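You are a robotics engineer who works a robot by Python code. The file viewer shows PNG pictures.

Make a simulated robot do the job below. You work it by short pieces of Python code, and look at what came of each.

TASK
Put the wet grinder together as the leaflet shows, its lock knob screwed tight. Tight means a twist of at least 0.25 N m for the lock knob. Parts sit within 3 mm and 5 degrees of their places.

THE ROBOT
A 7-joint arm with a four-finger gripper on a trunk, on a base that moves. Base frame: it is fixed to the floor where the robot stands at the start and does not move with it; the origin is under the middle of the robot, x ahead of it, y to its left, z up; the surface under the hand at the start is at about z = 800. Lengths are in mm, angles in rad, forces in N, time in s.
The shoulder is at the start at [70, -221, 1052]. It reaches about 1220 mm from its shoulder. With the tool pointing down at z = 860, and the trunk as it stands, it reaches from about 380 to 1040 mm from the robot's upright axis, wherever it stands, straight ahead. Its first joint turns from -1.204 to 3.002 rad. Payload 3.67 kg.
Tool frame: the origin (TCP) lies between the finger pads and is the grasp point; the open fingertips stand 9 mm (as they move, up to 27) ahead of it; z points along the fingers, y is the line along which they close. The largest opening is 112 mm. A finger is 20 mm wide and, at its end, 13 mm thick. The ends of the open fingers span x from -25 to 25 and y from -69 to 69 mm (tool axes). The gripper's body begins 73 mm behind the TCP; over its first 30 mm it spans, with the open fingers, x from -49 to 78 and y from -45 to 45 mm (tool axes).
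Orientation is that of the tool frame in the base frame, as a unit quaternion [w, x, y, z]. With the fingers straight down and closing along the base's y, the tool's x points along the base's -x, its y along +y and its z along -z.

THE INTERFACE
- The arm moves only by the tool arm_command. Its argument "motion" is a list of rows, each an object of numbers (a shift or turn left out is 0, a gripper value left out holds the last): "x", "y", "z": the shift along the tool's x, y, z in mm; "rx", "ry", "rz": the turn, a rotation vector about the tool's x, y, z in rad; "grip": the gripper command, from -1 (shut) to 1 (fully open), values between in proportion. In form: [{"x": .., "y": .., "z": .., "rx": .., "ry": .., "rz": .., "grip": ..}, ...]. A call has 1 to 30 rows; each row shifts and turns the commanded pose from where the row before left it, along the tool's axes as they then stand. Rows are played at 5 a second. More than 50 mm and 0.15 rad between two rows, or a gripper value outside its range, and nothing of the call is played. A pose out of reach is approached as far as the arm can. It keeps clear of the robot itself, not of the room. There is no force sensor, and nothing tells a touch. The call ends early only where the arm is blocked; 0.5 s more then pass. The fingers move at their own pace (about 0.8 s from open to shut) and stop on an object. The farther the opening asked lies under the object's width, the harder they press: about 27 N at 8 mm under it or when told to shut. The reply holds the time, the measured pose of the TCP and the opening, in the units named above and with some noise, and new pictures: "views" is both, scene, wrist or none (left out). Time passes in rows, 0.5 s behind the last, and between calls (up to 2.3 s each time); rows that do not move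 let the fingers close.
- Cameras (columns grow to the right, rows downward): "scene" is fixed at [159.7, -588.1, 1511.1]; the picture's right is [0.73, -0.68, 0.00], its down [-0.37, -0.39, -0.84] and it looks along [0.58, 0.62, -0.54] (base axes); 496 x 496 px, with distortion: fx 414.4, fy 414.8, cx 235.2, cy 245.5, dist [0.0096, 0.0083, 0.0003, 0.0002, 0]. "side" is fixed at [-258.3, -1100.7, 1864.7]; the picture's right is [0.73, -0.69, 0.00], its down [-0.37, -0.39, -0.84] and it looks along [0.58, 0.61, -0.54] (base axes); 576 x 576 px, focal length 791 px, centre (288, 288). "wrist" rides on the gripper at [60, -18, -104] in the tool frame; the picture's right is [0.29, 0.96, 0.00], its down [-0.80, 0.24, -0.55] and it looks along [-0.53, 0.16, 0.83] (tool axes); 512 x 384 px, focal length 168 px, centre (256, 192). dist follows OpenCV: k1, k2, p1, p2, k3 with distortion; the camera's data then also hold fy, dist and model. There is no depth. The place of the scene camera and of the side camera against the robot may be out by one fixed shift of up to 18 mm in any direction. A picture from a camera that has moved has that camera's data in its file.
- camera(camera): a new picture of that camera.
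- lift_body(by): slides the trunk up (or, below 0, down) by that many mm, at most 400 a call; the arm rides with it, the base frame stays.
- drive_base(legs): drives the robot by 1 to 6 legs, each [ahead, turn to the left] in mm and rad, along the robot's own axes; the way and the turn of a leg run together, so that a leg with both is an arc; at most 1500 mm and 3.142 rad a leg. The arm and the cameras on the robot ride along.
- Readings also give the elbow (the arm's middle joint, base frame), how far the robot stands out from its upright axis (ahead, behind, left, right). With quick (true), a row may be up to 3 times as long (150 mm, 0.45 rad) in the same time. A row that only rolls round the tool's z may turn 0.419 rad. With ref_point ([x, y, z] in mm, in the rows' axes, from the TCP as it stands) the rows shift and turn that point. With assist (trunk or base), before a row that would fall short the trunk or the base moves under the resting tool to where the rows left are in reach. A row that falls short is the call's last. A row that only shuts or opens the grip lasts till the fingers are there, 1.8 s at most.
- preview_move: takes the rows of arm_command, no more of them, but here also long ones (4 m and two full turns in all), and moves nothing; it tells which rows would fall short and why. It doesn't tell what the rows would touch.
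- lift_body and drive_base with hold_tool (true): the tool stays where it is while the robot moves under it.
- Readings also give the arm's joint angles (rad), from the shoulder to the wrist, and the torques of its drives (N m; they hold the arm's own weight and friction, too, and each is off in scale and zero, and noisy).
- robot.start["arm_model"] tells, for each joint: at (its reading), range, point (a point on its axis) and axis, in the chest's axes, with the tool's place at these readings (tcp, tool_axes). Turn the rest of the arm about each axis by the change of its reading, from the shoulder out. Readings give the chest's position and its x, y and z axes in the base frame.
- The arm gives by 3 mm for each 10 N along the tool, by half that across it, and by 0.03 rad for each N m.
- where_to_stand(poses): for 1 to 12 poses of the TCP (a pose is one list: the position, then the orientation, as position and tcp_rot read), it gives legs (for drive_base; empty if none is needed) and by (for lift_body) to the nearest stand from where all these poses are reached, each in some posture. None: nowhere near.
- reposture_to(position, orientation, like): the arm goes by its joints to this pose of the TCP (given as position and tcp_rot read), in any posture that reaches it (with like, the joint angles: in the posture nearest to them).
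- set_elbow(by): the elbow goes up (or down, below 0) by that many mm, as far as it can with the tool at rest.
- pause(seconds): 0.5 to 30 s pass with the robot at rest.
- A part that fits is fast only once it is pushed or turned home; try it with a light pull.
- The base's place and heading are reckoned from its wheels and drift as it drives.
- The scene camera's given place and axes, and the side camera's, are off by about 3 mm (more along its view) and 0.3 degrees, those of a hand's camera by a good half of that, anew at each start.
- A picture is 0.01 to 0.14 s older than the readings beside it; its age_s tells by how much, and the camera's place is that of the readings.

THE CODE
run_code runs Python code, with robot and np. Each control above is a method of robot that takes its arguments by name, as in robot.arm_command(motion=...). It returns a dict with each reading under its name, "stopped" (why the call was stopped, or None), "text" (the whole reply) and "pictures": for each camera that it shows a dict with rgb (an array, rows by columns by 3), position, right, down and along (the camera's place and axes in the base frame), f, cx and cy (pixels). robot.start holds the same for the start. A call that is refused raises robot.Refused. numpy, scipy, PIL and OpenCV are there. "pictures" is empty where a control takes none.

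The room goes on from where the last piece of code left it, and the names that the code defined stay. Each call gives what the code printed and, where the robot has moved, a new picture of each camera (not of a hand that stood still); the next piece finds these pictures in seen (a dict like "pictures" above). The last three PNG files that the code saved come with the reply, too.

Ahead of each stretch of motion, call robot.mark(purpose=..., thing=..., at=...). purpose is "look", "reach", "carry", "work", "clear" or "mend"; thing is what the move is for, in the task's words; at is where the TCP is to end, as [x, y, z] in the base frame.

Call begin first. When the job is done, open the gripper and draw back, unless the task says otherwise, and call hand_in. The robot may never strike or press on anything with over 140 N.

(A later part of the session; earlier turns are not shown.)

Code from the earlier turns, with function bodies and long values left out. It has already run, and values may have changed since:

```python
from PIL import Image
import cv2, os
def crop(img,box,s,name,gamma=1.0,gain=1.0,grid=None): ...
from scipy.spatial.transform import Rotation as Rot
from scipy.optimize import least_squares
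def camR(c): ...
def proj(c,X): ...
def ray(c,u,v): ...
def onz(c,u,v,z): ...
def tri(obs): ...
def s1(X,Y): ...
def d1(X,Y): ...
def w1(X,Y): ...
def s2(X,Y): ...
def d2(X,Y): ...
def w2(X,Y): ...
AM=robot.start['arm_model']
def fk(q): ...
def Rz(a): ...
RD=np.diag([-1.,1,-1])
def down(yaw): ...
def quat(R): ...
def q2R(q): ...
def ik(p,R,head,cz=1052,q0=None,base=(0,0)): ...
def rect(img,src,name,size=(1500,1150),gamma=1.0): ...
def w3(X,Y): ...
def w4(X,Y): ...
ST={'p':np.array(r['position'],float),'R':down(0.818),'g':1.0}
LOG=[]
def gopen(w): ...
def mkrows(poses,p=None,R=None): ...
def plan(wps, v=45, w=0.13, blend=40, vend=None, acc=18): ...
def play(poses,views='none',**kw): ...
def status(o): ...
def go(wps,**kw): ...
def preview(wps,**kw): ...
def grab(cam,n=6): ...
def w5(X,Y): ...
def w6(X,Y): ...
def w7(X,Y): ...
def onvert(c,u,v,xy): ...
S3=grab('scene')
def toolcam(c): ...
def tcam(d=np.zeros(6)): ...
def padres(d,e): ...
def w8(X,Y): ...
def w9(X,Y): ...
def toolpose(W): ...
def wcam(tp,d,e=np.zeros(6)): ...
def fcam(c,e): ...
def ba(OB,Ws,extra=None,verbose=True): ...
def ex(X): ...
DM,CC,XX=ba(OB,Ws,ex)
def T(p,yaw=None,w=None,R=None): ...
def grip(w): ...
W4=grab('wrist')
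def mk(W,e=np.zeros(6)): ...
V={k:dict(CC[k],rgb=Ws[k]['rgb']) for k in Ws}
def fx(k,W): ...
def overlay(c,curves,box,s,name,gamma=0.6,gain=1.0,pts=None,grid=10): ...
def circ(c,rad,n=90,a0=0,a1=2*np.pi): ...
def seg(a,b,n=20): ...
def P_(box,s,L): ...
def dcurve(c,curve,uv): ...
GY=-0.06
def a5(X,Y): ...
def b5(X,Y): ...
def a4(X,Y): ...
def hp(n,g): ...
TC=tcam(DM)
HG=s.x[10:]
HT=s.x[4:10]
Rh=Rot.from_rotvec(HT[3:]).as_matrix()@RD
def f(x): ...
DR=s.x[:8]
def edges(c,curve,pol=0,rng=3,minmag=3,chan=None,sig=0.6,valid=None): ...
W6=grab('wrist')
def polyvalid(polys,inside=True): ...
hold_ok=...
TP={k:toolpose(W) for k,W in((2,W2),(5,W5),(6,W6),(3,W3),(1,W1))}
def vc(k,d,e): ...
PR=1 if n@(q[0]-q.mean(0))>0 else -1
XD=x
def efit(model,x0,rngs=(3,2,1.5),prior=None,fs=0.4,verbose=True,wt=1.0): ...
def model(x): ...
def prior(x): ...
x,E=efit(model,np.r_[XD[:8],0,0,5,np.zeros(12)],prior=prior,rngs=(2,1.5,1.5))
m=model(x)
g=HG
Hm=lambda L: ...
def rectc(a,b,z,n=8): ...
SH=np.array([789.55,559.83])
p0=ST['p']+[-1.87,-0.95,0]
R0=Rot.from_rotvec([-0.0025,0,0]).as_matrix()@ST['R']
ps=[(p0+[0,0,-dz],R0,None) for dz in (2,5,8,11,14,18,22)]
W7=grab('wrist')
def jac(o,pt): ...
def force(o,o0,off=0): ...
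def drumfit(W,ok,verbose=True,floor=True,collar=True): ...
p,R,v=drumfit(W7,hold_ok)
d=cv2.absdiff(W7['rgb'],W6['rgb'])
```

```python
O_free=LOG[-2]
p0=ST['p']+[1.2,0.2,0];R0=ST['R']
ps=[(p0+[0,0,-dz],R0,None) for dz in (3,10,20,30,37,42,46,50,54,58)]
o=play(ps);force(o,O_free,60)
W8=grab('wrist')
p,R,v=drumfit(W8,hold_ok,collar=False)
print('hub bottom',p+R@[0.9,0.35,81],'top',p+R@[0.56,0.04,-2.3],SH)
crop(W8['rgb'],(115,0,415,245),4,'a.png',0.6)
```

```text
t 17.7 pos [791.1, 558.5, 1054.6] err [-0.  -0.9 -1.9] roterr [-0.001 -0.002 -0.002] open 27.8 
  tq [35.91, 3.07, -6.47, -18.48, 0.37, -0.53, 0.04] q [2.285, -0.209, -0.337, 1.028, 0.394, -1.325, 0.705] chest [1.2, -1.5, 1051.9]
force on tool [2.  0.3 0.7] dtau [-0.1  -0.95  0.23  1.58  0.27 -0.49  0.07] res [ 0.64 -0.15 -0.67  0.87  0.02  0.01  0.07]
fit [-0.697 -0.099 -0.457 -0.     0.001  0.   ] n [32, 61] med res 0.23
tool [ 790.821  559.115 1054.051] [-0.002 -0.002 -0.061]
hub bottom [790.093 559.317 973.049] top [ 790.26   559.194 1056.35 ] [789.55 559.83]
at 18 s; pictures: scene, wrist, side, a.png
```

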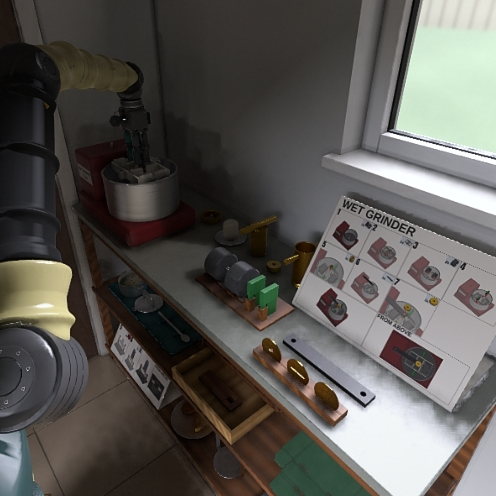

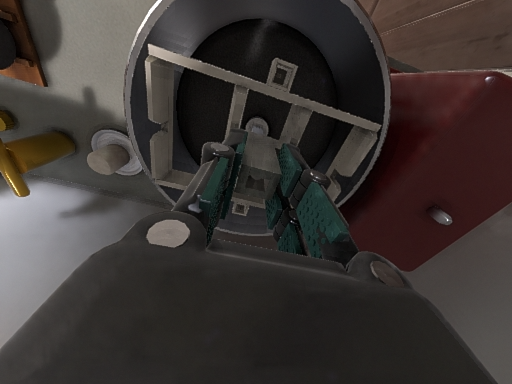

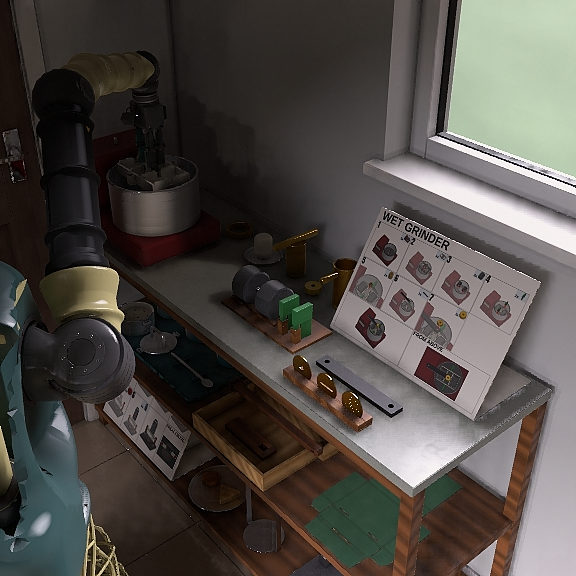

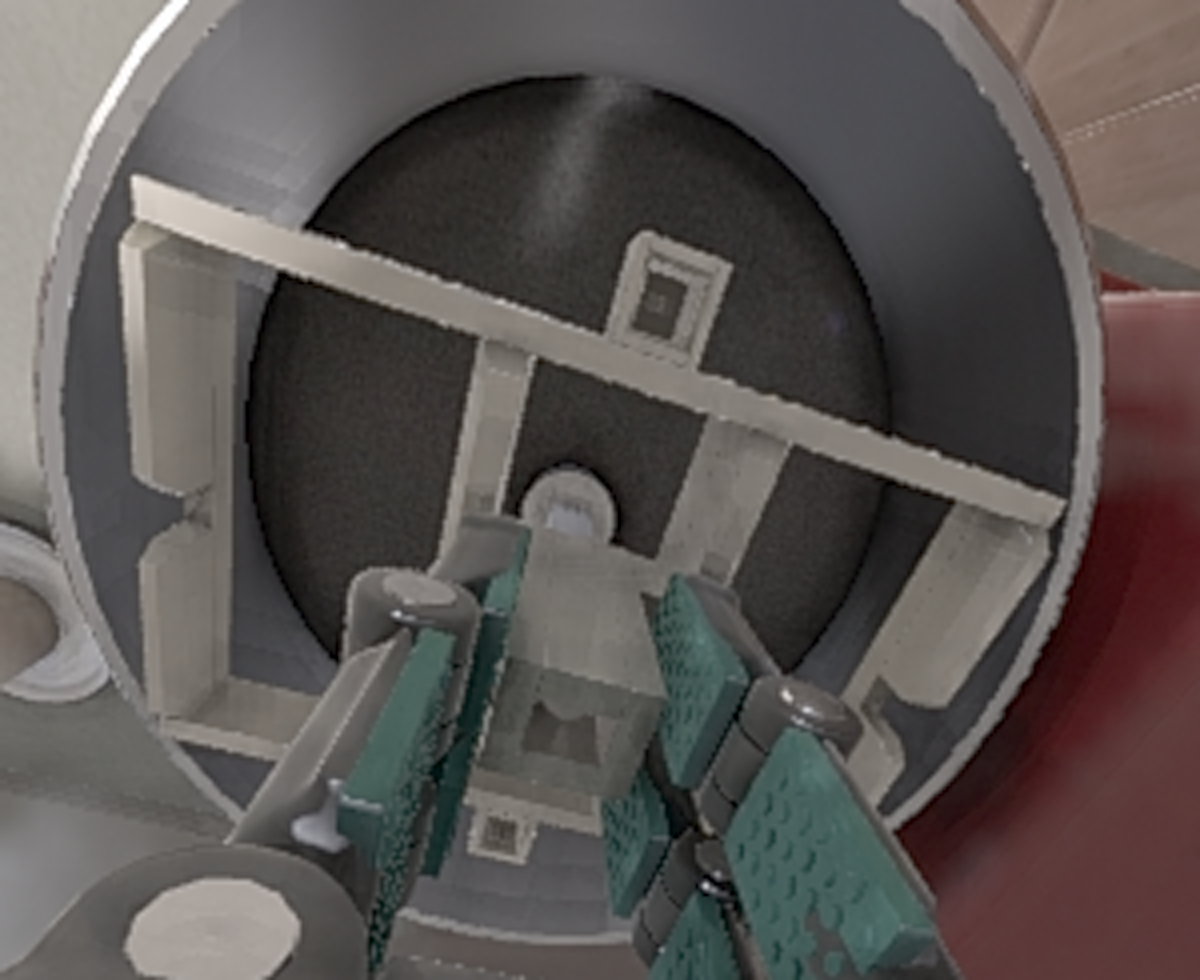

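```python
p0=ST['p']+[0.6,0.2,0];R0=ST['R'];print(p0)
ps=[(p0+[0,0,-dz],R0,None) for dz in (8,22,38,50,57,61,64,67,68)]
o=play(ps);force(o,O_free,60)
W9=grab('wrist')
p,R,v=drumfit(W9,hold_ok,collar=False)
print('hub bottom',p+R@[0.9,0.35,81],'top',p+R@[0.56,0.04,-2.3],SH)
crop(W9['rgb'],(85,0,445,265),3.5,'a.png',0.6)
```

```text
[ 791.73  559.55 1056.5 ]
t 19.5 pos [791.6, 558.0, 992.0] err [-0.1 -1.6  3.5] roterr [0.002 0.002 0.   ] open 27.8 
  tq [31.9, 4.98, -6.71, -14.98, -0.15, 0.08, -0.02] q [2.244, -0.211, -0.319, 1.086, 0.401, -1.229, 0.695] chest [0.0, -0.8, 1052.0]
force on tool [-0.9  0.7  6.8] dtau [-4.11  0.96 -0.01  5.08 -0.25  0.12  0.01] res [ 1.87  0.37 -0.42  2.05  0.03  0.02  0.01]
fit [-0.893  0.298  0.785  0.     0.     0.   ] n [0, 21] med res 0.13
tool [790.657 559.239 993.111] [-0.001  0.    -0.059]
hub bottom [789.777 559.578 912.111] top [790.101 559.313 995.411] [789.55 559.83]
at 20 s; pictures: scene, wrist, side, a.png
```

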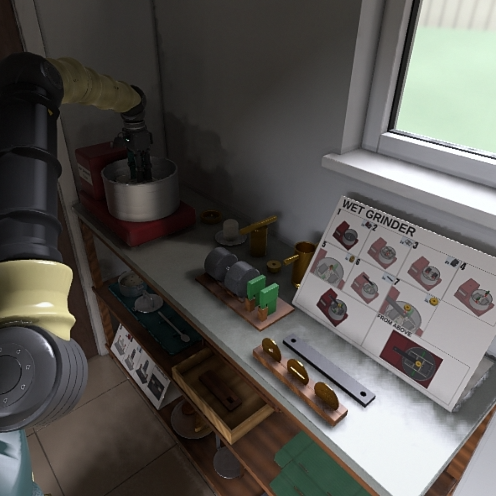

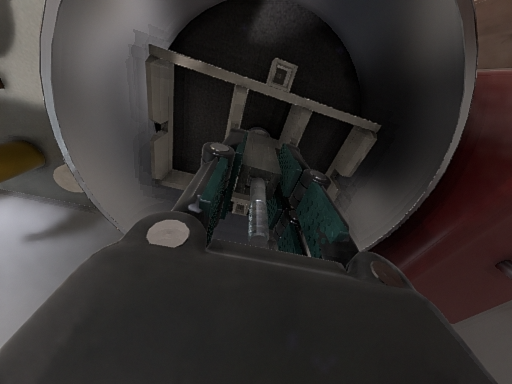

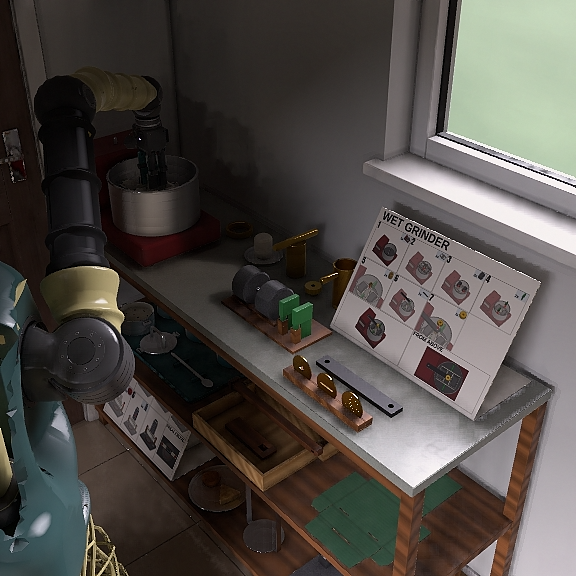

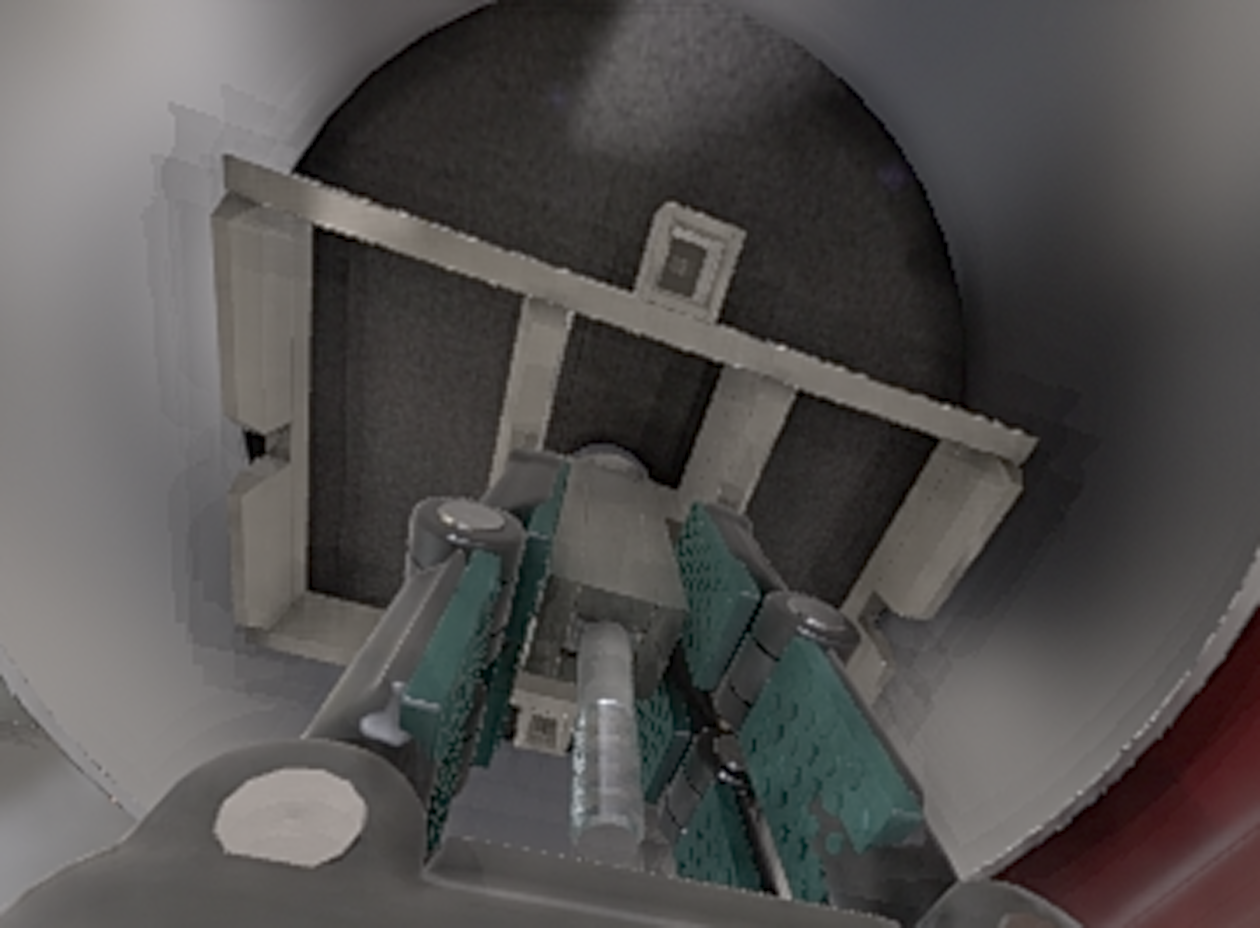

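```python
p0=ST['p']+[-0.3,-0.3,0];R0=ST['R']
o=play([(p0+[0,0,-dz],R0,None) for dz in (2,4,4)]);force(o,O_free,60)
W10=grab('wrist',3)
o=play([(p0+[0,0,dz],R0,None) for dz in (1,5,7,7)]);force(o,O_free,60)
W11=grab('wrist',3)
print(W9['position'],W10['position'],W11['position'])
a=np.hstack([crop(W['rgb'],(225,110,295,250),6,None,0.55) for W in (W9,W10,W11)]);Image.fromarray(a).save('a.png')
```

```text
t 20.2 pos [791.5, 558.0, 992.0] err [ 0.1 -1.3  7.5] roterr [0.001 0.    0.   ] open 27.8 
  tq [26.05, 5.07, -4.66, -10.47, -0.09, 0.01, -0.01] q [2.244, -0.209, -0.319, 1.086, 0.4, -1.227, 0.695] chest [-0.4, -1.1, 1052.1]
force on tool [-0.6  0.6 14.8] dtau [-9.96  1.05  2.04  9.59 -0.19  0.05  0.02] res [3.09 0.78 0.13 3.08 0.03 0.03 0.02]
t 21.2 pos [790.5, 559.4, 994.1] err [-0.9  0.1 -1.4] roterr [-0.003  0.002 -0.002] open 27.8 
  tq [36.99, 4.81, -8.43, -19.12, -0.16, 0.14, 0.0] q [2.246, -0.209, -0.318, 1.082, 0.398, -1.236, 0.696] chest [0.5, -0.4, 1051.8]
force on tool [-1.1  0.5 -0.3] dtau [ 0.98  0.79 -1.73  0.94 -0.26  0.18  0.03] res [ 0.69  0.05 -0.93  1.05  0.03  0.01  0.03]
[ 728.8  544.5 1097.4] [ 728.5  544.4 1097.3] [ 730.5  544.2 1100. ]
at 21 s; pictures: scene, wrist, side, a.png
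```

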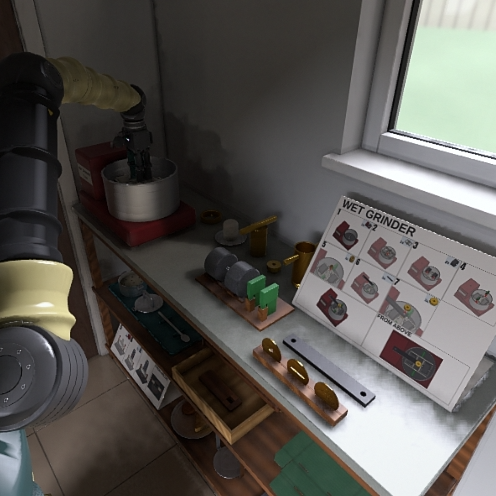

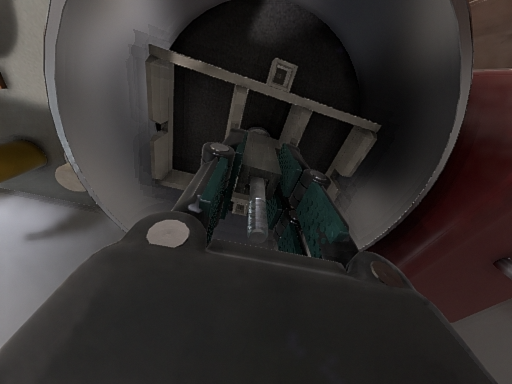

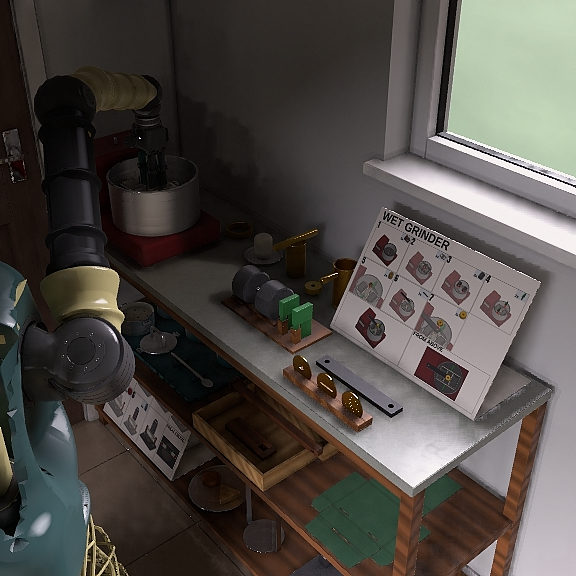

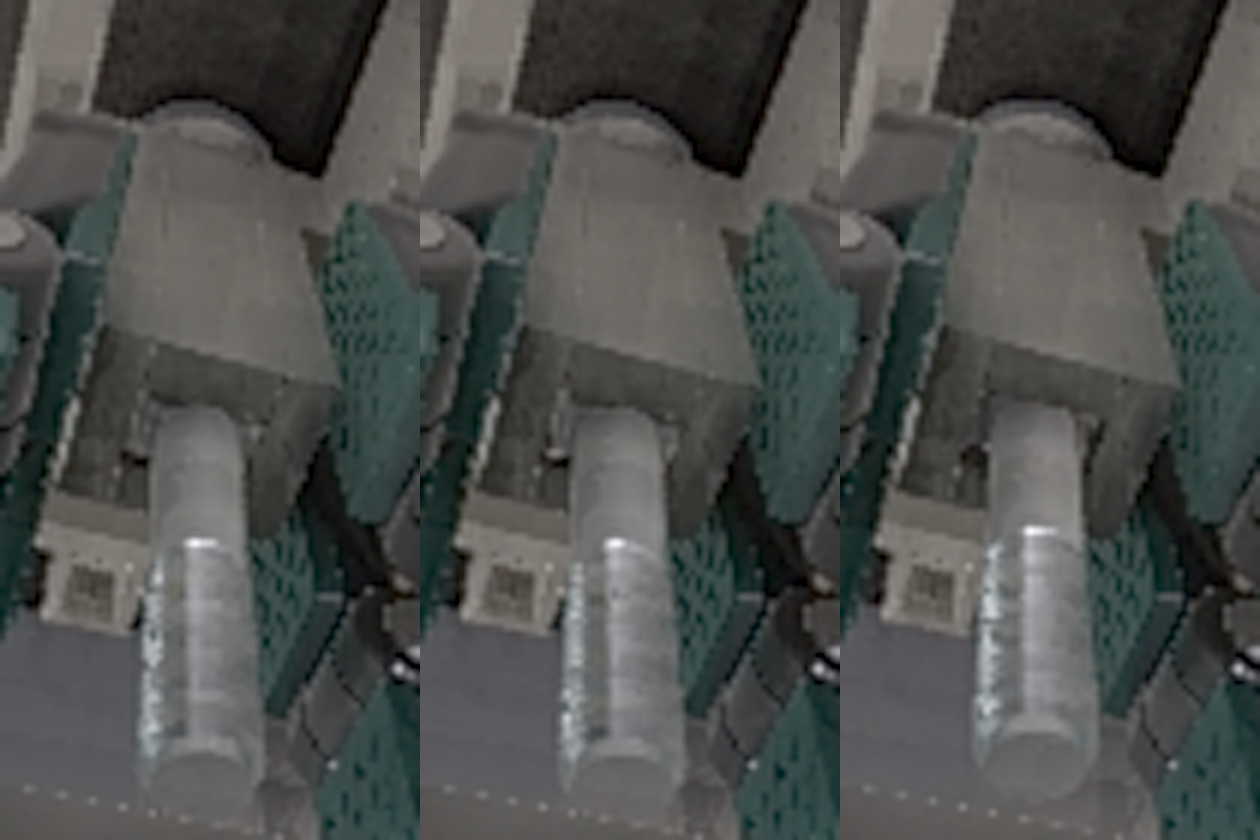

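```python
def onplane(c,u,v,p0,n):
    d=ray(c,u,v);t=((np.array(p0)-c['position'])@n)/(d@n);return c['position']+t*d
ex_=np.array([1.,0,0])
for nm,uv in [('kn56 L',(188,139.7)),('kn56 outer',(169.5,140)),('kn112',(94.5,131)),('kn28 L',(219.5,146.5)),('kn28 outer',(202,147)),('tip outer 56',(210,124)),('padtop56',(213,146)),('pivot',(168.5,232.5))]:
    print(nm,onplane(TC,*uv,[25.5,0,0],ex_).round(1))
crop(W4['rgb'],(0,70,160,270),6,'a.png',0.55,grid=10)
crop(W6['rgb'],(0,0,130,110),8,'b.png',0.55,grid=10)
crop(S3['rgb'],(195,235,295,330),11,'c.png',0.6,grid=10)
```

```text
kn56 L [ 25.5 -42.6 -20.9]
kn56 outer [ 25.5 -48.7 -27.1]
kn112 [ 25.5 -71.6 -37.5]
kn28 L [ 25.5 -27.6 -18.3]
kn28 outer [ 25.5 -34.8 -25. ]
tip outer 56 [ 25.5 -40.4  16.9]
padtop56 [ 25.5 -30.6 -20. ]
pivot [ 25.5 -28.5 -77. ]
at 21 s; pictures: a.png, b.png, c.png
```

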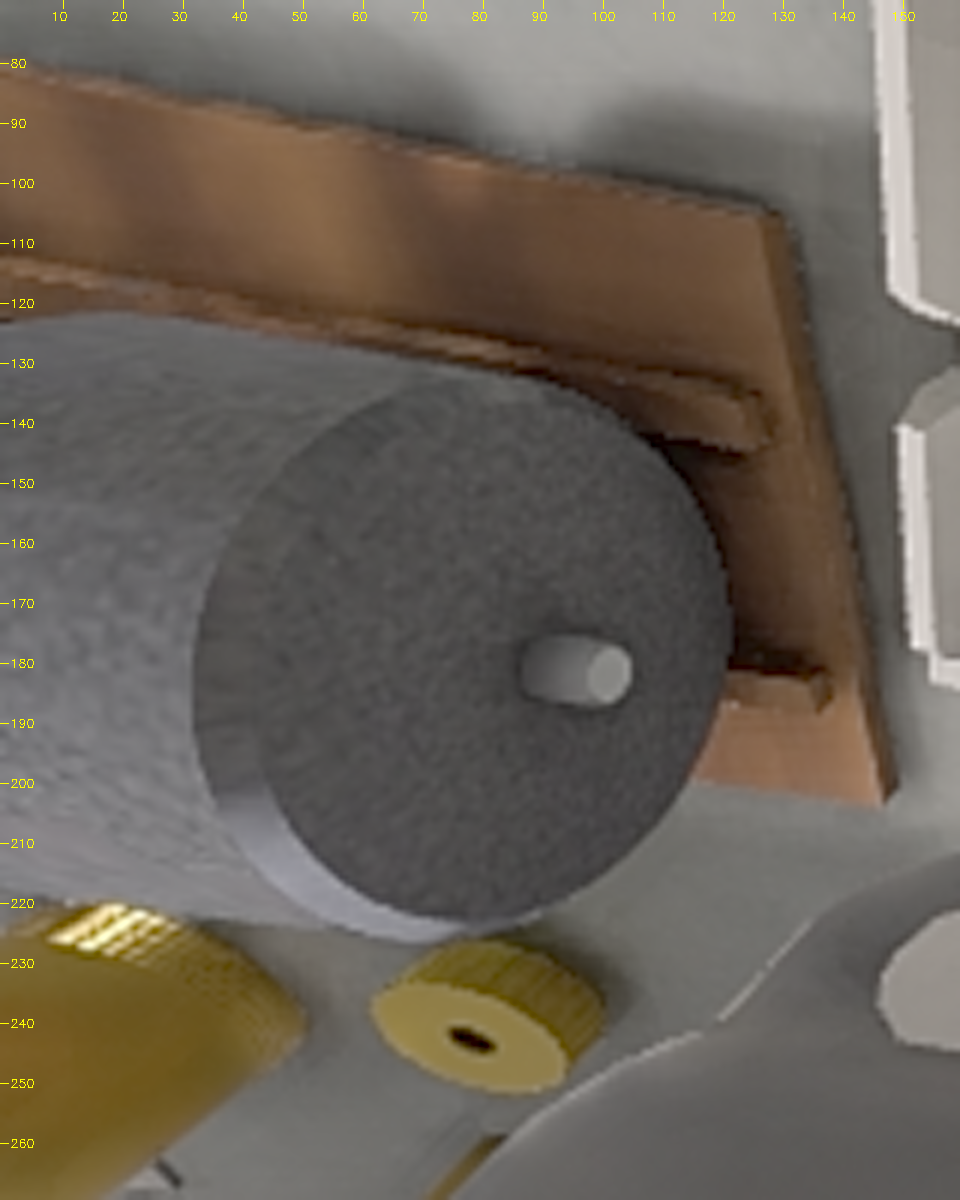

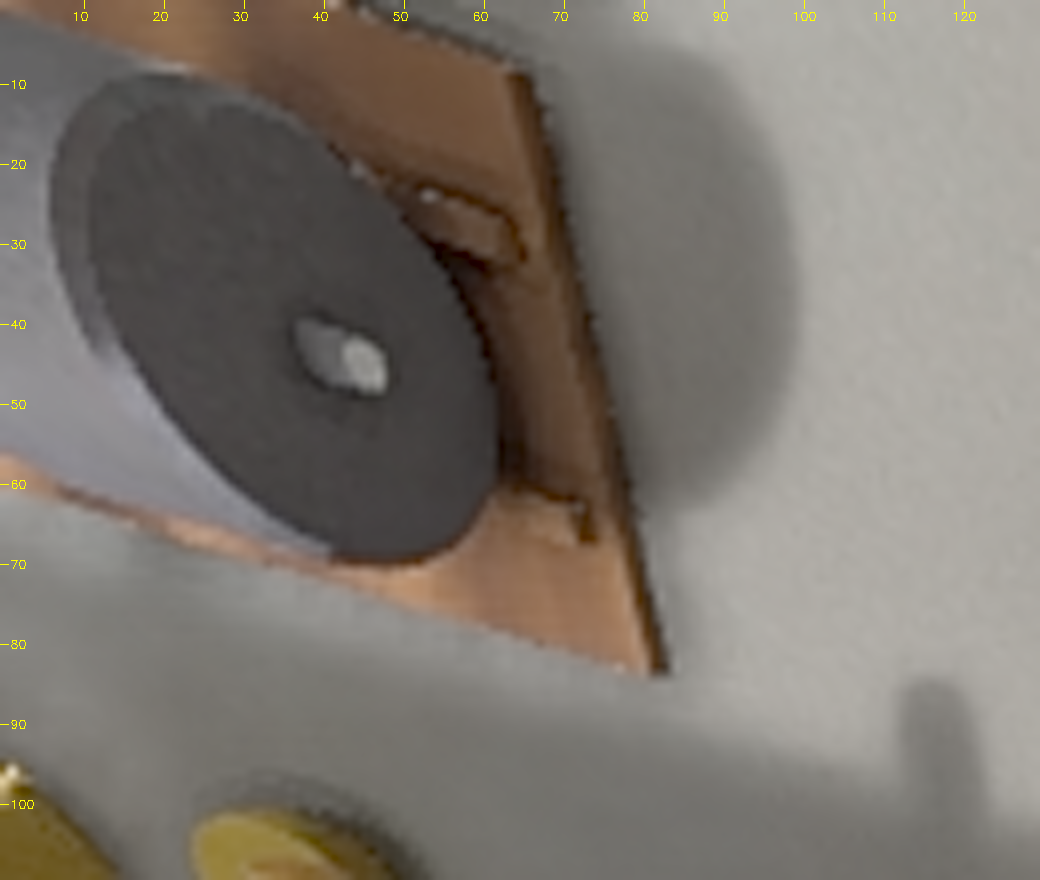

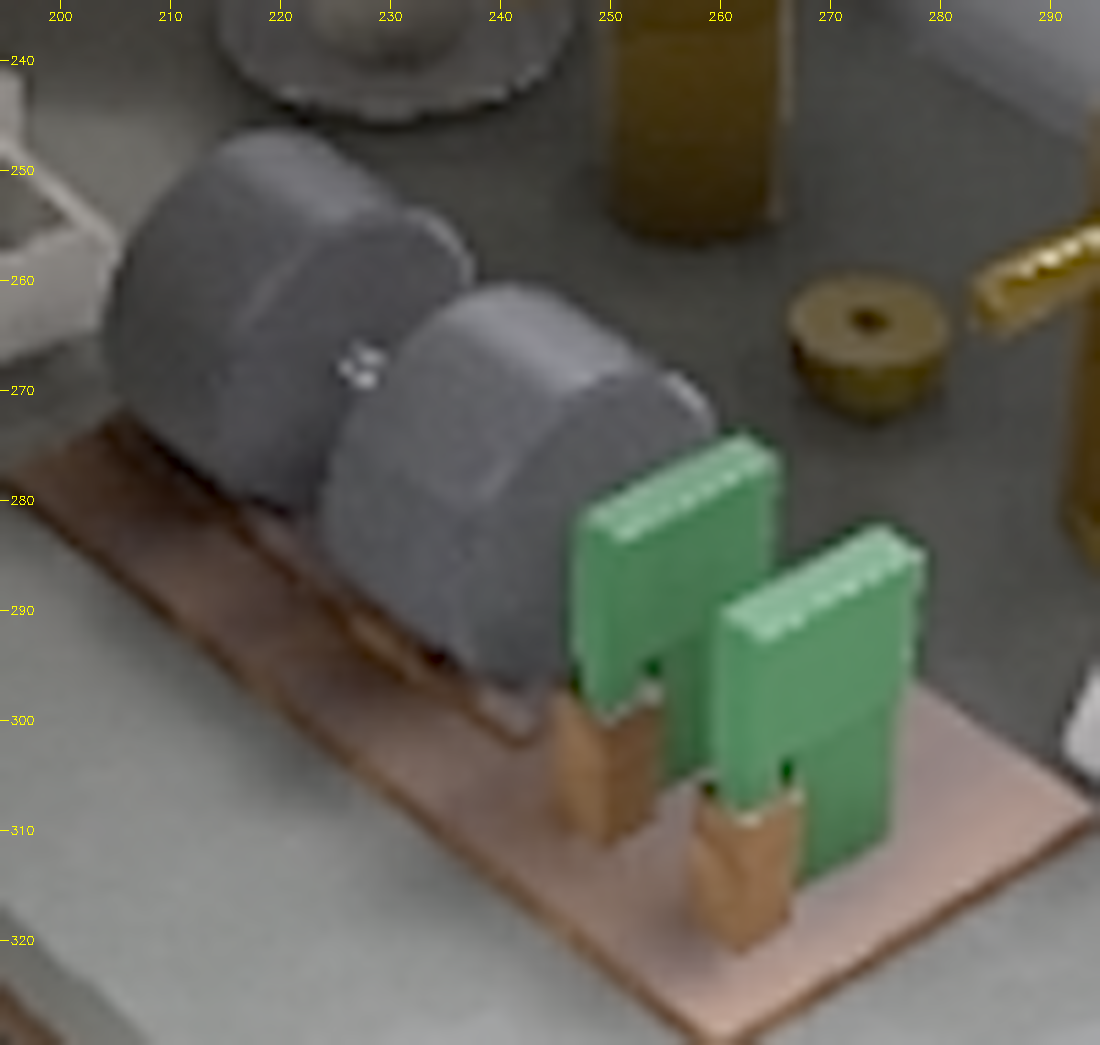

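```python
def vcirc(c,yaw,v,rad,n=120,a0=0,a1=2*np.pi):
    t=np.linspace(a0,a1,n);return np.array(c)+np.stack([rad*np.cos(t),v+0*t,rad*np.sin(t)],1)@Rz(yaw).T
f4=P_((0,70),6,[(255,690),(275,560),(350,450),(600,407),(690,500),(731,640),(700,760),(600,872),(480,920),(380,893),(290,800)])
o4=P_((0,70),6,[(192,680),(205,600),(240,520),(300,450),(205,770)])
f3=P_((0,50),6,[(702,620),(722,520),(870,455),(915,520),(935,620),(918,730),(865,805),(810,826),(750,790),(712,710)])
o3=P_((0,50),6,[(676,630),(690,540),(720,480),(682,700)])
b3=P_((0,50),6,[(388,590),(400,500),(440,430),(500,387),(402,680),(450,750)])
f3b=P_((0,50),6,[(121,520),(140,440),(200,375),(290,348),(140,615),(210,695),(300,738),(380,747),(430,375)])
o3b=P_((0,50),6,[(73,510),(95,420),(150,358),(85,590)])
f2b=P_((0,50),6,[(732,400),(745,330),(790,286),(845,320),(868,380),(865,490),(820,541),(765,505),(740,450)])
b2b=P_((0,50),6,[(543,360),(555,290),(590,252),(560,440),(600,495)])
b2=P_((0,50),6,[(877,430),(888,365),(915,322),(888,505),(915,560)])
f1b=P_((85,0),7,[(620,385),(680,320),(760,275),(830,260),(680,393),(835,315)])
t1b=P_((85,0),7,[(498,160),(540,90),(610,40),(700,13),(760,40)])
def f(x):
    cA=x[:3];cB=np.r_[x[3:5],x[2]];yA,yB,R,ch,hw,al=x[5:11]
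    o=[dcurve(V[4],vcirc(cA,yA,hw,R-ch,720),f4),dcurve(V[4],vcirc(cA,yA,hw-ch,R,720),o4),dcurve(V[3],vcirc(cA,yA,hw,R-ch,720),f3),dcurve(V[3],vcirc(cA,yA,hw-ch,R,720),o3),dcurve(V[3],vcirc(cA,yA,-hw+ch,R,720),b3),dcurve(V[2],vcirc(cA,yA,-hw+ch,R,720),b2),
       dcurve(V[3],vcirc(cB,yB,hw,R-ch,720),f3b),dcurve(V[3],vcirc(cB,yB,hw-ch,R,720),o3b),dcurve(V[2],vcirc(cB,yB,hw,R-ch,720),f2b),dcurve(V[2],vcirc(cB,yB,-hw+ch,R,720),b2b),dcurve(V[1],vcirc(cB,yB,hw,R-ch,720),f1b),dcurve(V[1],vcirc(cB,yB,-hw+ch,R,720),t1b)]
    tA=cA+Rz(yA)@[0,al,0];tB=cB+Rz(yB)@[0,al,0]
    o+=[proj(V[4],tA)[0]-P_((0,70),6,[(609,674)])[0],proj(V[3],tA)[0]-w9(883,648),proj(V[1],tA)[0]-w4(905,680),proj(V[6],tA)[0]-P_((0,0),8,[(364,365)])[0],proj(V[1],tB)[0]-w4(750,360),proj(V[2],tB)[0]-w7(842,428),[(yA+.054)/.02,(yB+.054)/.02]]
    return np.concatenate(o)
s=least_squares(f,[768,137,846,763,45,-.054,-.054,41,3,27,38],loss='soft_l1',f_scale=.5);print(s.x,s.fun.round(1));SX=s.x
# notch and wall geometry, in the holder's frame, from the gripped picture
Hc=dict(position=Rh.T@(TC['position']-HT[:3]),right=TC['right']@Rh,down=TC['down']@Rh,along=TC['along']@Rh,f=168.1,cx=256.,cy=192.)
ey=np.array([0,1.,0]);ez=np.array([0,0,1.])
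print('outer face pts',[onplane(Hc,*a4(*p),[0,-HG[1],0],ey).round(1) for p in[(50,128),(66,420),(128,447),(130,480),(73,530),(86,715)]])
for vv in (-86,-87,-88):print(vv,[onplane(Hc,*a4(*p),[0,vv,0],ey).round(1) for p in[(77,130),(90,425),(162,428),(162,480),(95,532),(102,718),(185,673)]])
print('rail',[onplane(Hc,*a4(*p),[0,0,0],ez).round(1) for p in[(68,100),(498,247),(565,272),(835,360),(890,377)]])
overlay(V[4],[vcirc(SX[:3],SX[5],SX[9],SX[7]-SX[8]),vcirc(SX[:3],SX[5],SX[10],4,16)],(0,70,160,270),4,'a.png')
```

```text
[767.668 141.63  849.092 761.422  51.625  -0.049  -0.054  42.033   3.02   25.712  33.865] [-0.4  0.6  1.5  0.8 -1.1 -0.   0.1 -0.1  1.1 -0.3 -1.3 -0.1 -0.6 -0.8 -1.2  0.3  1.1  2.2  0.9 -0.1 -0.1  0.2  0.   0.4  0.1  0.4  0.   0.5  0.5 -0.1 -0.6
 -0.2  0.2  0.7  0.4  0.2  0.3  0.1 -0.4 -0.1 -0.2 -0.3 -0.3 -0.3 -0.5  0.4 -0.1 -0.3  0.1  1.   0.1  0.3  0.5  0.5  0.1 -0.1  0.1 -0.8 -1.5 -1.5 -0.3 -0.3
 -0.1 -0.2 -0.2 -0.6  0.3  0.1 -0.3 -0.6 -0.3 -0.5 -0.1  1.2 -0.9 -0.1  0.3  0.5 -0.3 -0.1 -1.3 -0.2  0.2  0.1 -0.   0.   0.1  0.3  0.6  0.1 -0.5  0.3  0. ]
outer face pts [array([-46.9, -92.1,   5.2]), array([ -8.9, -92.1,   5.8]), array([ -0.2, -92.1, -14.5]), array([  6.1, -92.1, -14.9]), array([  9.3, -92.1,   5.7]), array([ 46.9, -92.1,   5.2])]
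-86 [array([-48.1, -86. ,  10.5]), array([-10.9, -86. ,  10.8]), array([ -5.4, -86. , -14.2]), array([  4.1, -86. , -14.1]), array([  6.2, -86. ,  10.8]), array([ 42.1, -86. ,  11.5]), array([ 51.7, -86. , -25.8])]
-87 [array([-47.9, -87. ,   8.5]), array([-10.2, -87. ,   8.8]), array([ -4.6, -87. , -16.5]), array([  5. , -87. , -16.5]), array([  7.1, -87. ,   8.8]), array([ 43.6, -87. ,   9.5]), array([ 53.3, -87. , -28.3])]
-88 [array([-47.8, -88. ,   6.5]), array([ -9.5, -88. ,   6.8]), array([ -3.9, -88. , -18.9]), array([  5.9, -88. , -18.8]), array([  8.1, -88. ,   6.8]), array([ 45. , -88. ,   7.5]), array([ 54.9, -88. , -30.8])]
rail [array([-50.4, -92.3,   0. ]), array([-50.3, -32. ,   0. ]), array([-50. , -21.7,   0. ]), array([-50.5,  22.3,   0. ]), array([-50.7,  31.8,   0. ])]
at 21 s; pictures: a.png
```

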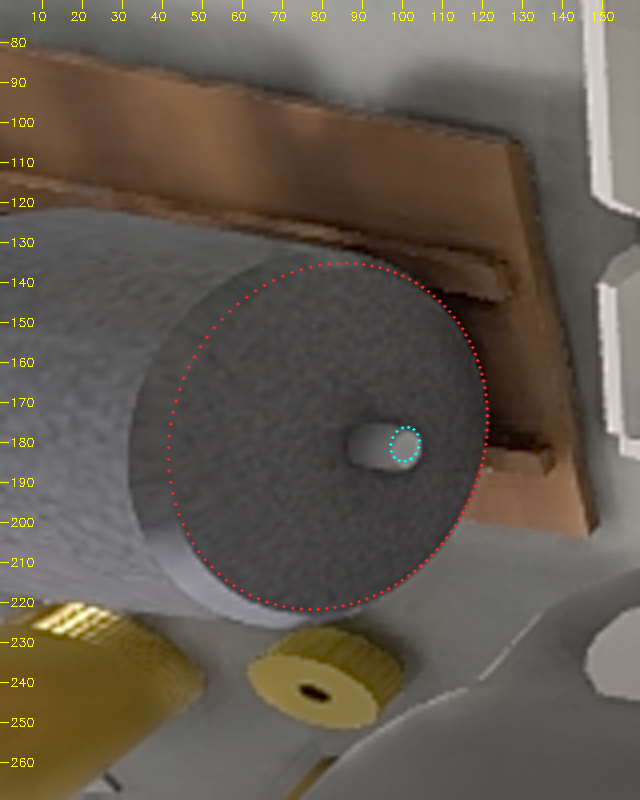

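```python
p0=ST['p'].copy();R0=ST['R']
robot.mark(purpose='carry',thing='stone holder',at=[791,559,992])
o=play([(p0+[0,0,-3],R0,None),(p0+[0,0,-5],R0,None)])
robot.mark(purpose='clear',thing='stone holder',at=[791,559,1100])
o=play([(ST['p'],R0,gopen(44))])
W12=grab('wrist',4)
robot.mark(purpose='reach',thing='first grinding stone',at=[767.7,141.6,894])
wp=[T((791,559,1112),GY,52),T((767.7,141.6,1005),-0.052,70),T((767.7,141.6,955),-0.052,70)]
preview(wp,blend=45)
o=go(wp,blend=45)
W13=grab('wrist');V[13]=mk(W13)
overlay(V[13],[vcirc(SX[:3],SX[5],v,SX[7]-SX[8]) for v in(SX[9],-SX[9])]+[vcirc([*SX[3:5],SX[2]],SX[6],v,SX[7]-SX[8]) for v in(SX[9],-SX[9])],(0,20,400,260),3.2,'a.png')
```

```text
t 21.7 pos [790.5, 559.0, 991.2] err [-0.9 -0.3  0.7] roterr [ 0.001  0.    -0.002] open 27.8 
  tq [31.89, 5.1, -6.66, -14.56, -0.5, -0.63, 0.07] q [2.248, -0.209, -0.316, 1.089, 0.4, -1.227, 0.695] chest [0.4, -0.4, 1052.0]
t 22.4 pos [790.1, 558.4, 990.1] err [-1.3 -0.9 -0.4] roterr [ 0.001  0.    -0.002] open 43.8 
  tq [34.89, 3.95, -7.57, -18.5, 0.02, -0.12, 0.07] q [2.246, -0.211, -0.316, 1.093, 0.4, -1.222, 0.695] chest [0.4, -0.4, 1051.8]
16 every row is in reach
t 26.0 pos [767.0, 141.3, 952.6] err [-0.7 -0.3 -2.4] roterr [ 0.     0.    -0.002] open 69.6 
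  tq [21.72, -8.19, -4.68, -14.98, -0.03, -0.03, -0.02] q [2.663, 0.03, -0.483, 1.958, 0.279, -0.761, 0.218] chest [0.4, -0.6, 1052.5]
at 26 s; pictures: scene, wrist, side, a.png
```

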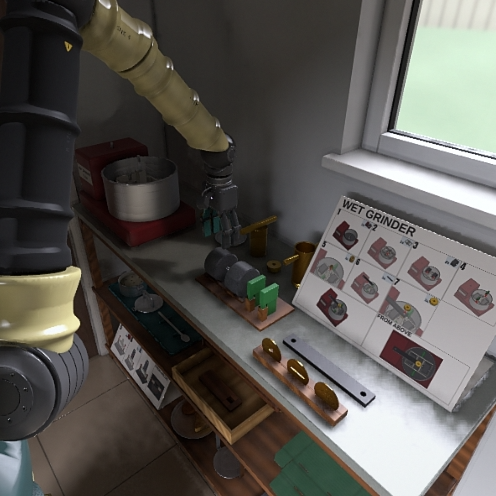

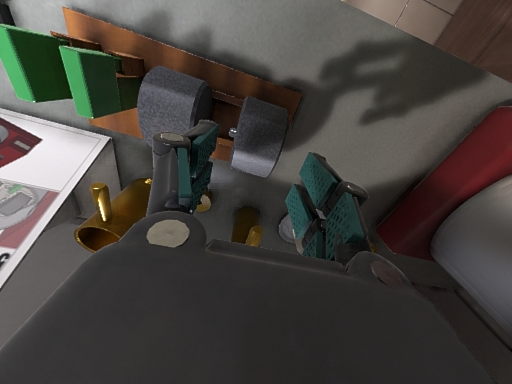

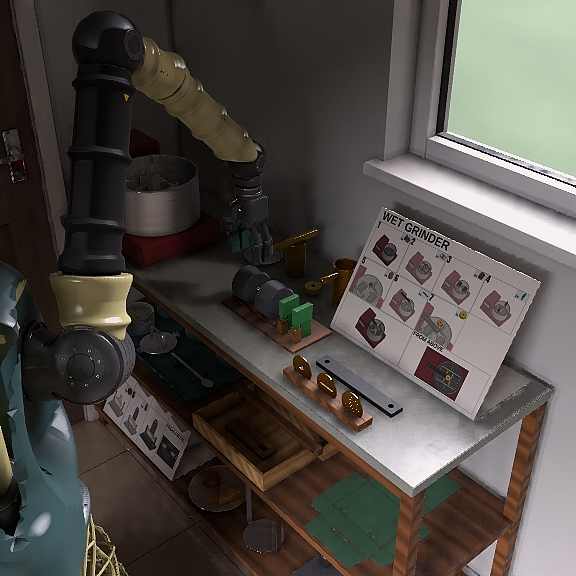

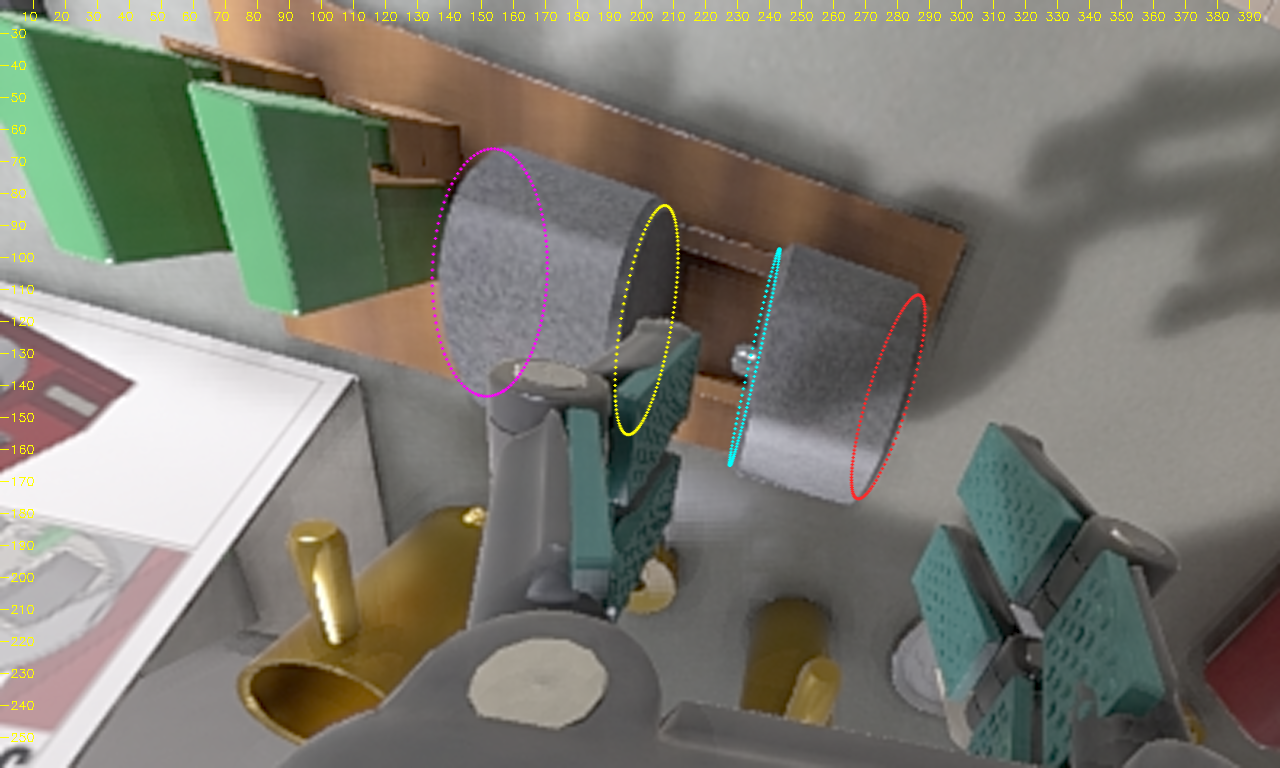

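```python
overlay(V[13],[vcirc(SX[:3],SX[5],v,SX[7]-SX[8],60) for v in(SX[9],-SX[9])],(215,80,310,190),9,'a.png',gamma=0.7)
crop(W13['rgb'],(0,0,220,150),6,'b.png',0.7,grid=10)
```

```text
at 26 s; pictures: a.png, b.png
```

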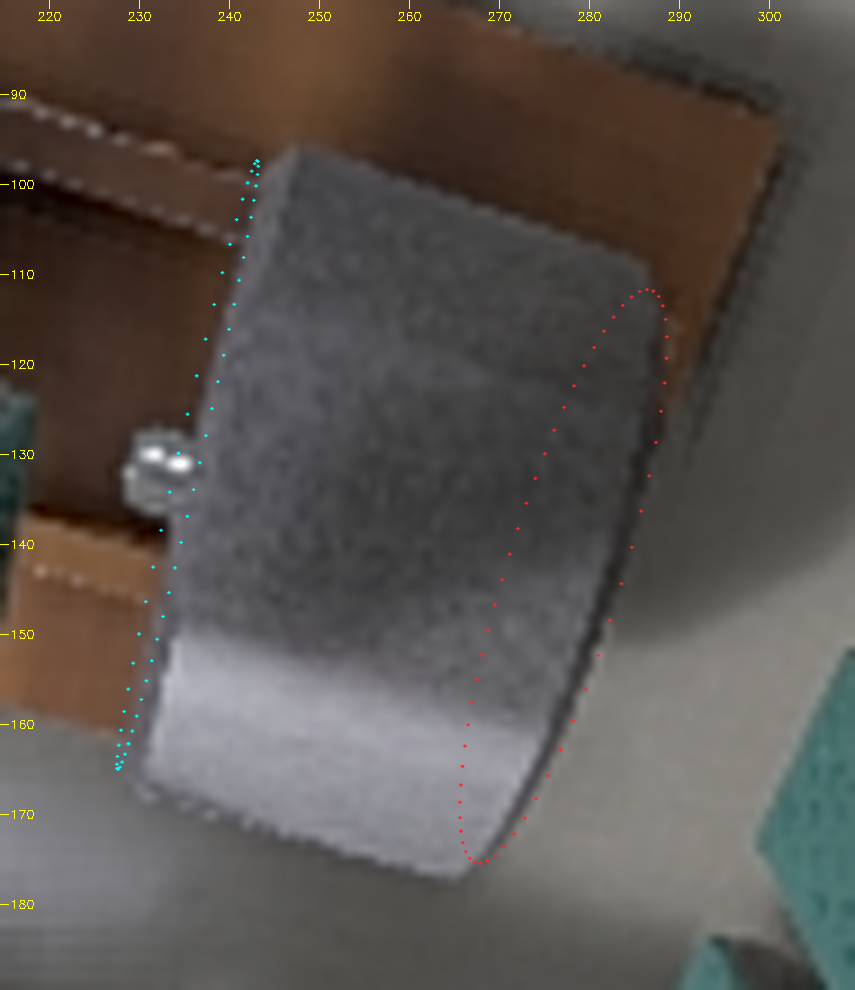

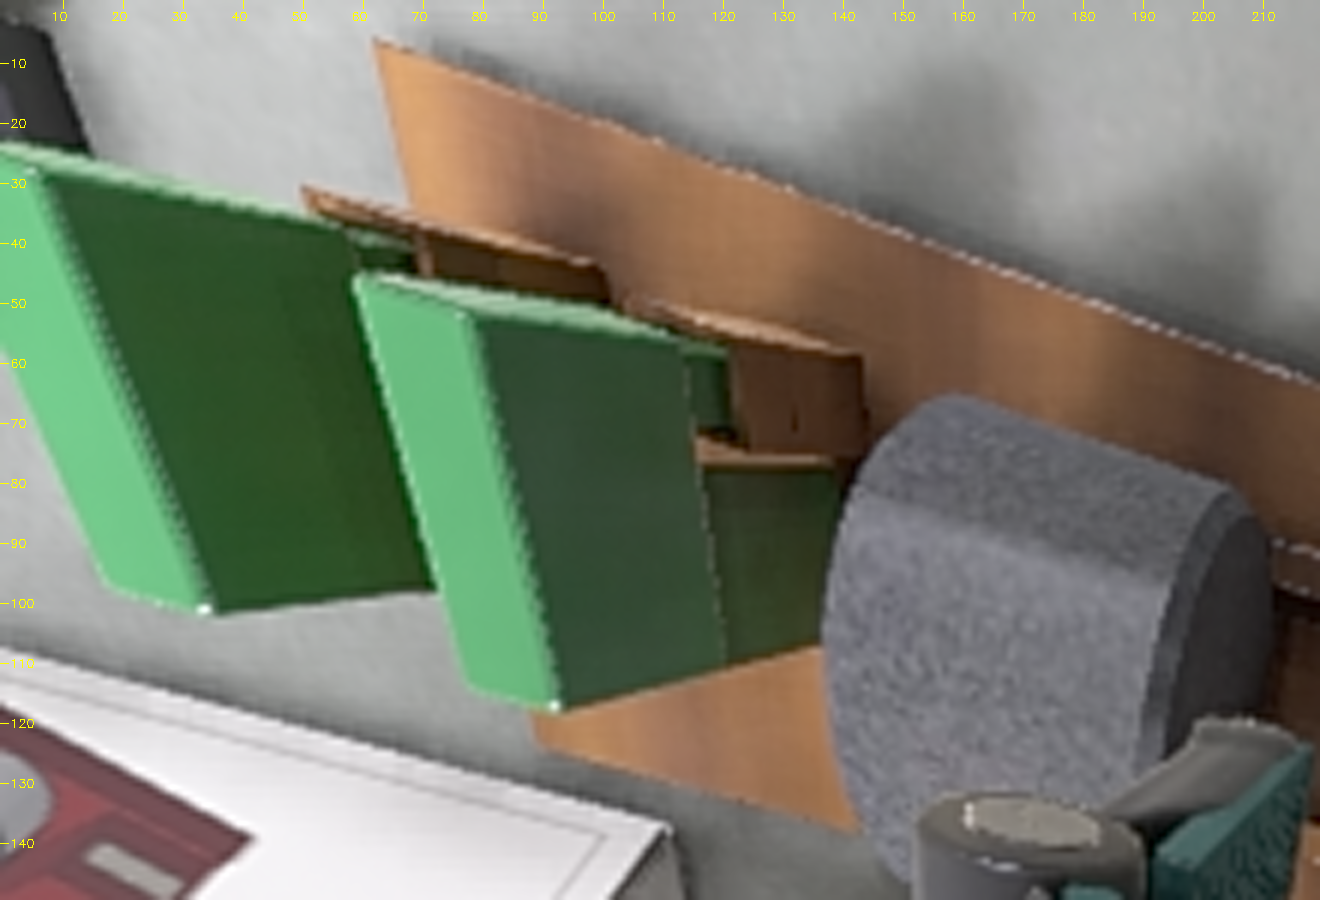

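```python
l13=P_((215,80),9,[(245,245),(205,400),(168,555),(143,700)])
r13=P_((215,80),9,[(656,330),(636,450),(596,610),(540,745),(485,845)])
bl=P_((0,0),6,[(880,455),(840,520),(825,620),(840,760),(880,860)]);br=P_((0,0),6,[(1195,520),(1160,620),(1143,720)])
def sil(cam,c,yaw,R,side,v):
    q=Rz(yaw).T@(cam['position']-c);a=np.arctan2(q[2],q[0])+side*np.arccos(R/np.hypot(q[0],q[2]))
    return c+Rz(yaw)@[R*np.cos(a),v,R*np.sin(a)]
def silres(cam,c,yaw,R,side,uv):
    return dcurve(cam,seg(sil(cam,c,yaw,R,side,-40),sil(cam,c,yaw,R,side,40),50),uv)
f_old=f
def f2(x):
    cA=x[:3];cB=np.r_[x[3:5],x[2]];yA,yB,R,ch,hw,al=x[5:11];c=V[13]
    o=[0.5*f_old(x),dcurve(c,vcirc(cA,yA,-hw,R-ch,360,0,np.pi),l13),dcurve(c,vcirc(cA,yA,hw-ch,R,360,0,np.pi),r13),dcurve(c,vcirc(cB,yB,-hw+ch,R,360,0,np.pi),bl),dcurve(c,vcirc(cB,yB,hw-ch,R,360,0,np.pi),br),
       silres(c,cA,yA,R,1,P_((215,80),9,[(330,153),(620,255)])),silres(c,cA,yA,R,-1,P_((215,80),9,[(180,806),(440,876)])),silres(c,cB,yB,R,1,P_((0,0),6,[(1000,404),(1200,475)]))]
    return np.concatenate(o)
s=least_squares(f2,SX,loss='soft_l1',f_scale=.5);print(s.x,s.fun[-24:].round(1));SX=s.x
cA=SX[:3]
ps=plan([T((cA[0],cA[1],cA[2]+46),SX[5],66)],v=30,vend=6,acc=14)
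ps+=[(ps[-1][0],ps[-1][1],None),(ps[-1][0],ps[-1][1],-1.0)]
o=play(ps)
W14=grab('wrist');V[14]=mk(W14)
overlay(V[14],[vcirc(SX[:3],SX[5],v,SX[7],90) for v in(SX[9]-3,-SX[9]+3)],(150,50,400,260),5,'a.png')
```

```text
[767.424 142.158 849.461 761.71   52.212  -0.054  -0.052  41.847   2.809  25.201  33.567] [ 0.  -0.4 -0.4 -0.3 -0.9  0.1  0.3 -0.   0.5  0.7 -1.7  0.6  0.4 -0.5  0.1 -0.  -0.1 -0.6  0.1 -0.4  0.  -0.2 -0.  -0.6]
t 28.1 pos [769.0, 142.7, 892.9] err [ 1.6  0.5 -2.6] roterr [-0.    -0.006  0.002] open 50.0 
  tq [23.79, -9.72, -2.87, -14.27, 0.43, -0.21, 0.02] q [2.588, 0.07, -0.456, 1.979, 0.295, -0.649, 0.209] chest [0.0, -0.3, 1051.5]
at 28 s; pictures: scene, wrist, side, a.png
```

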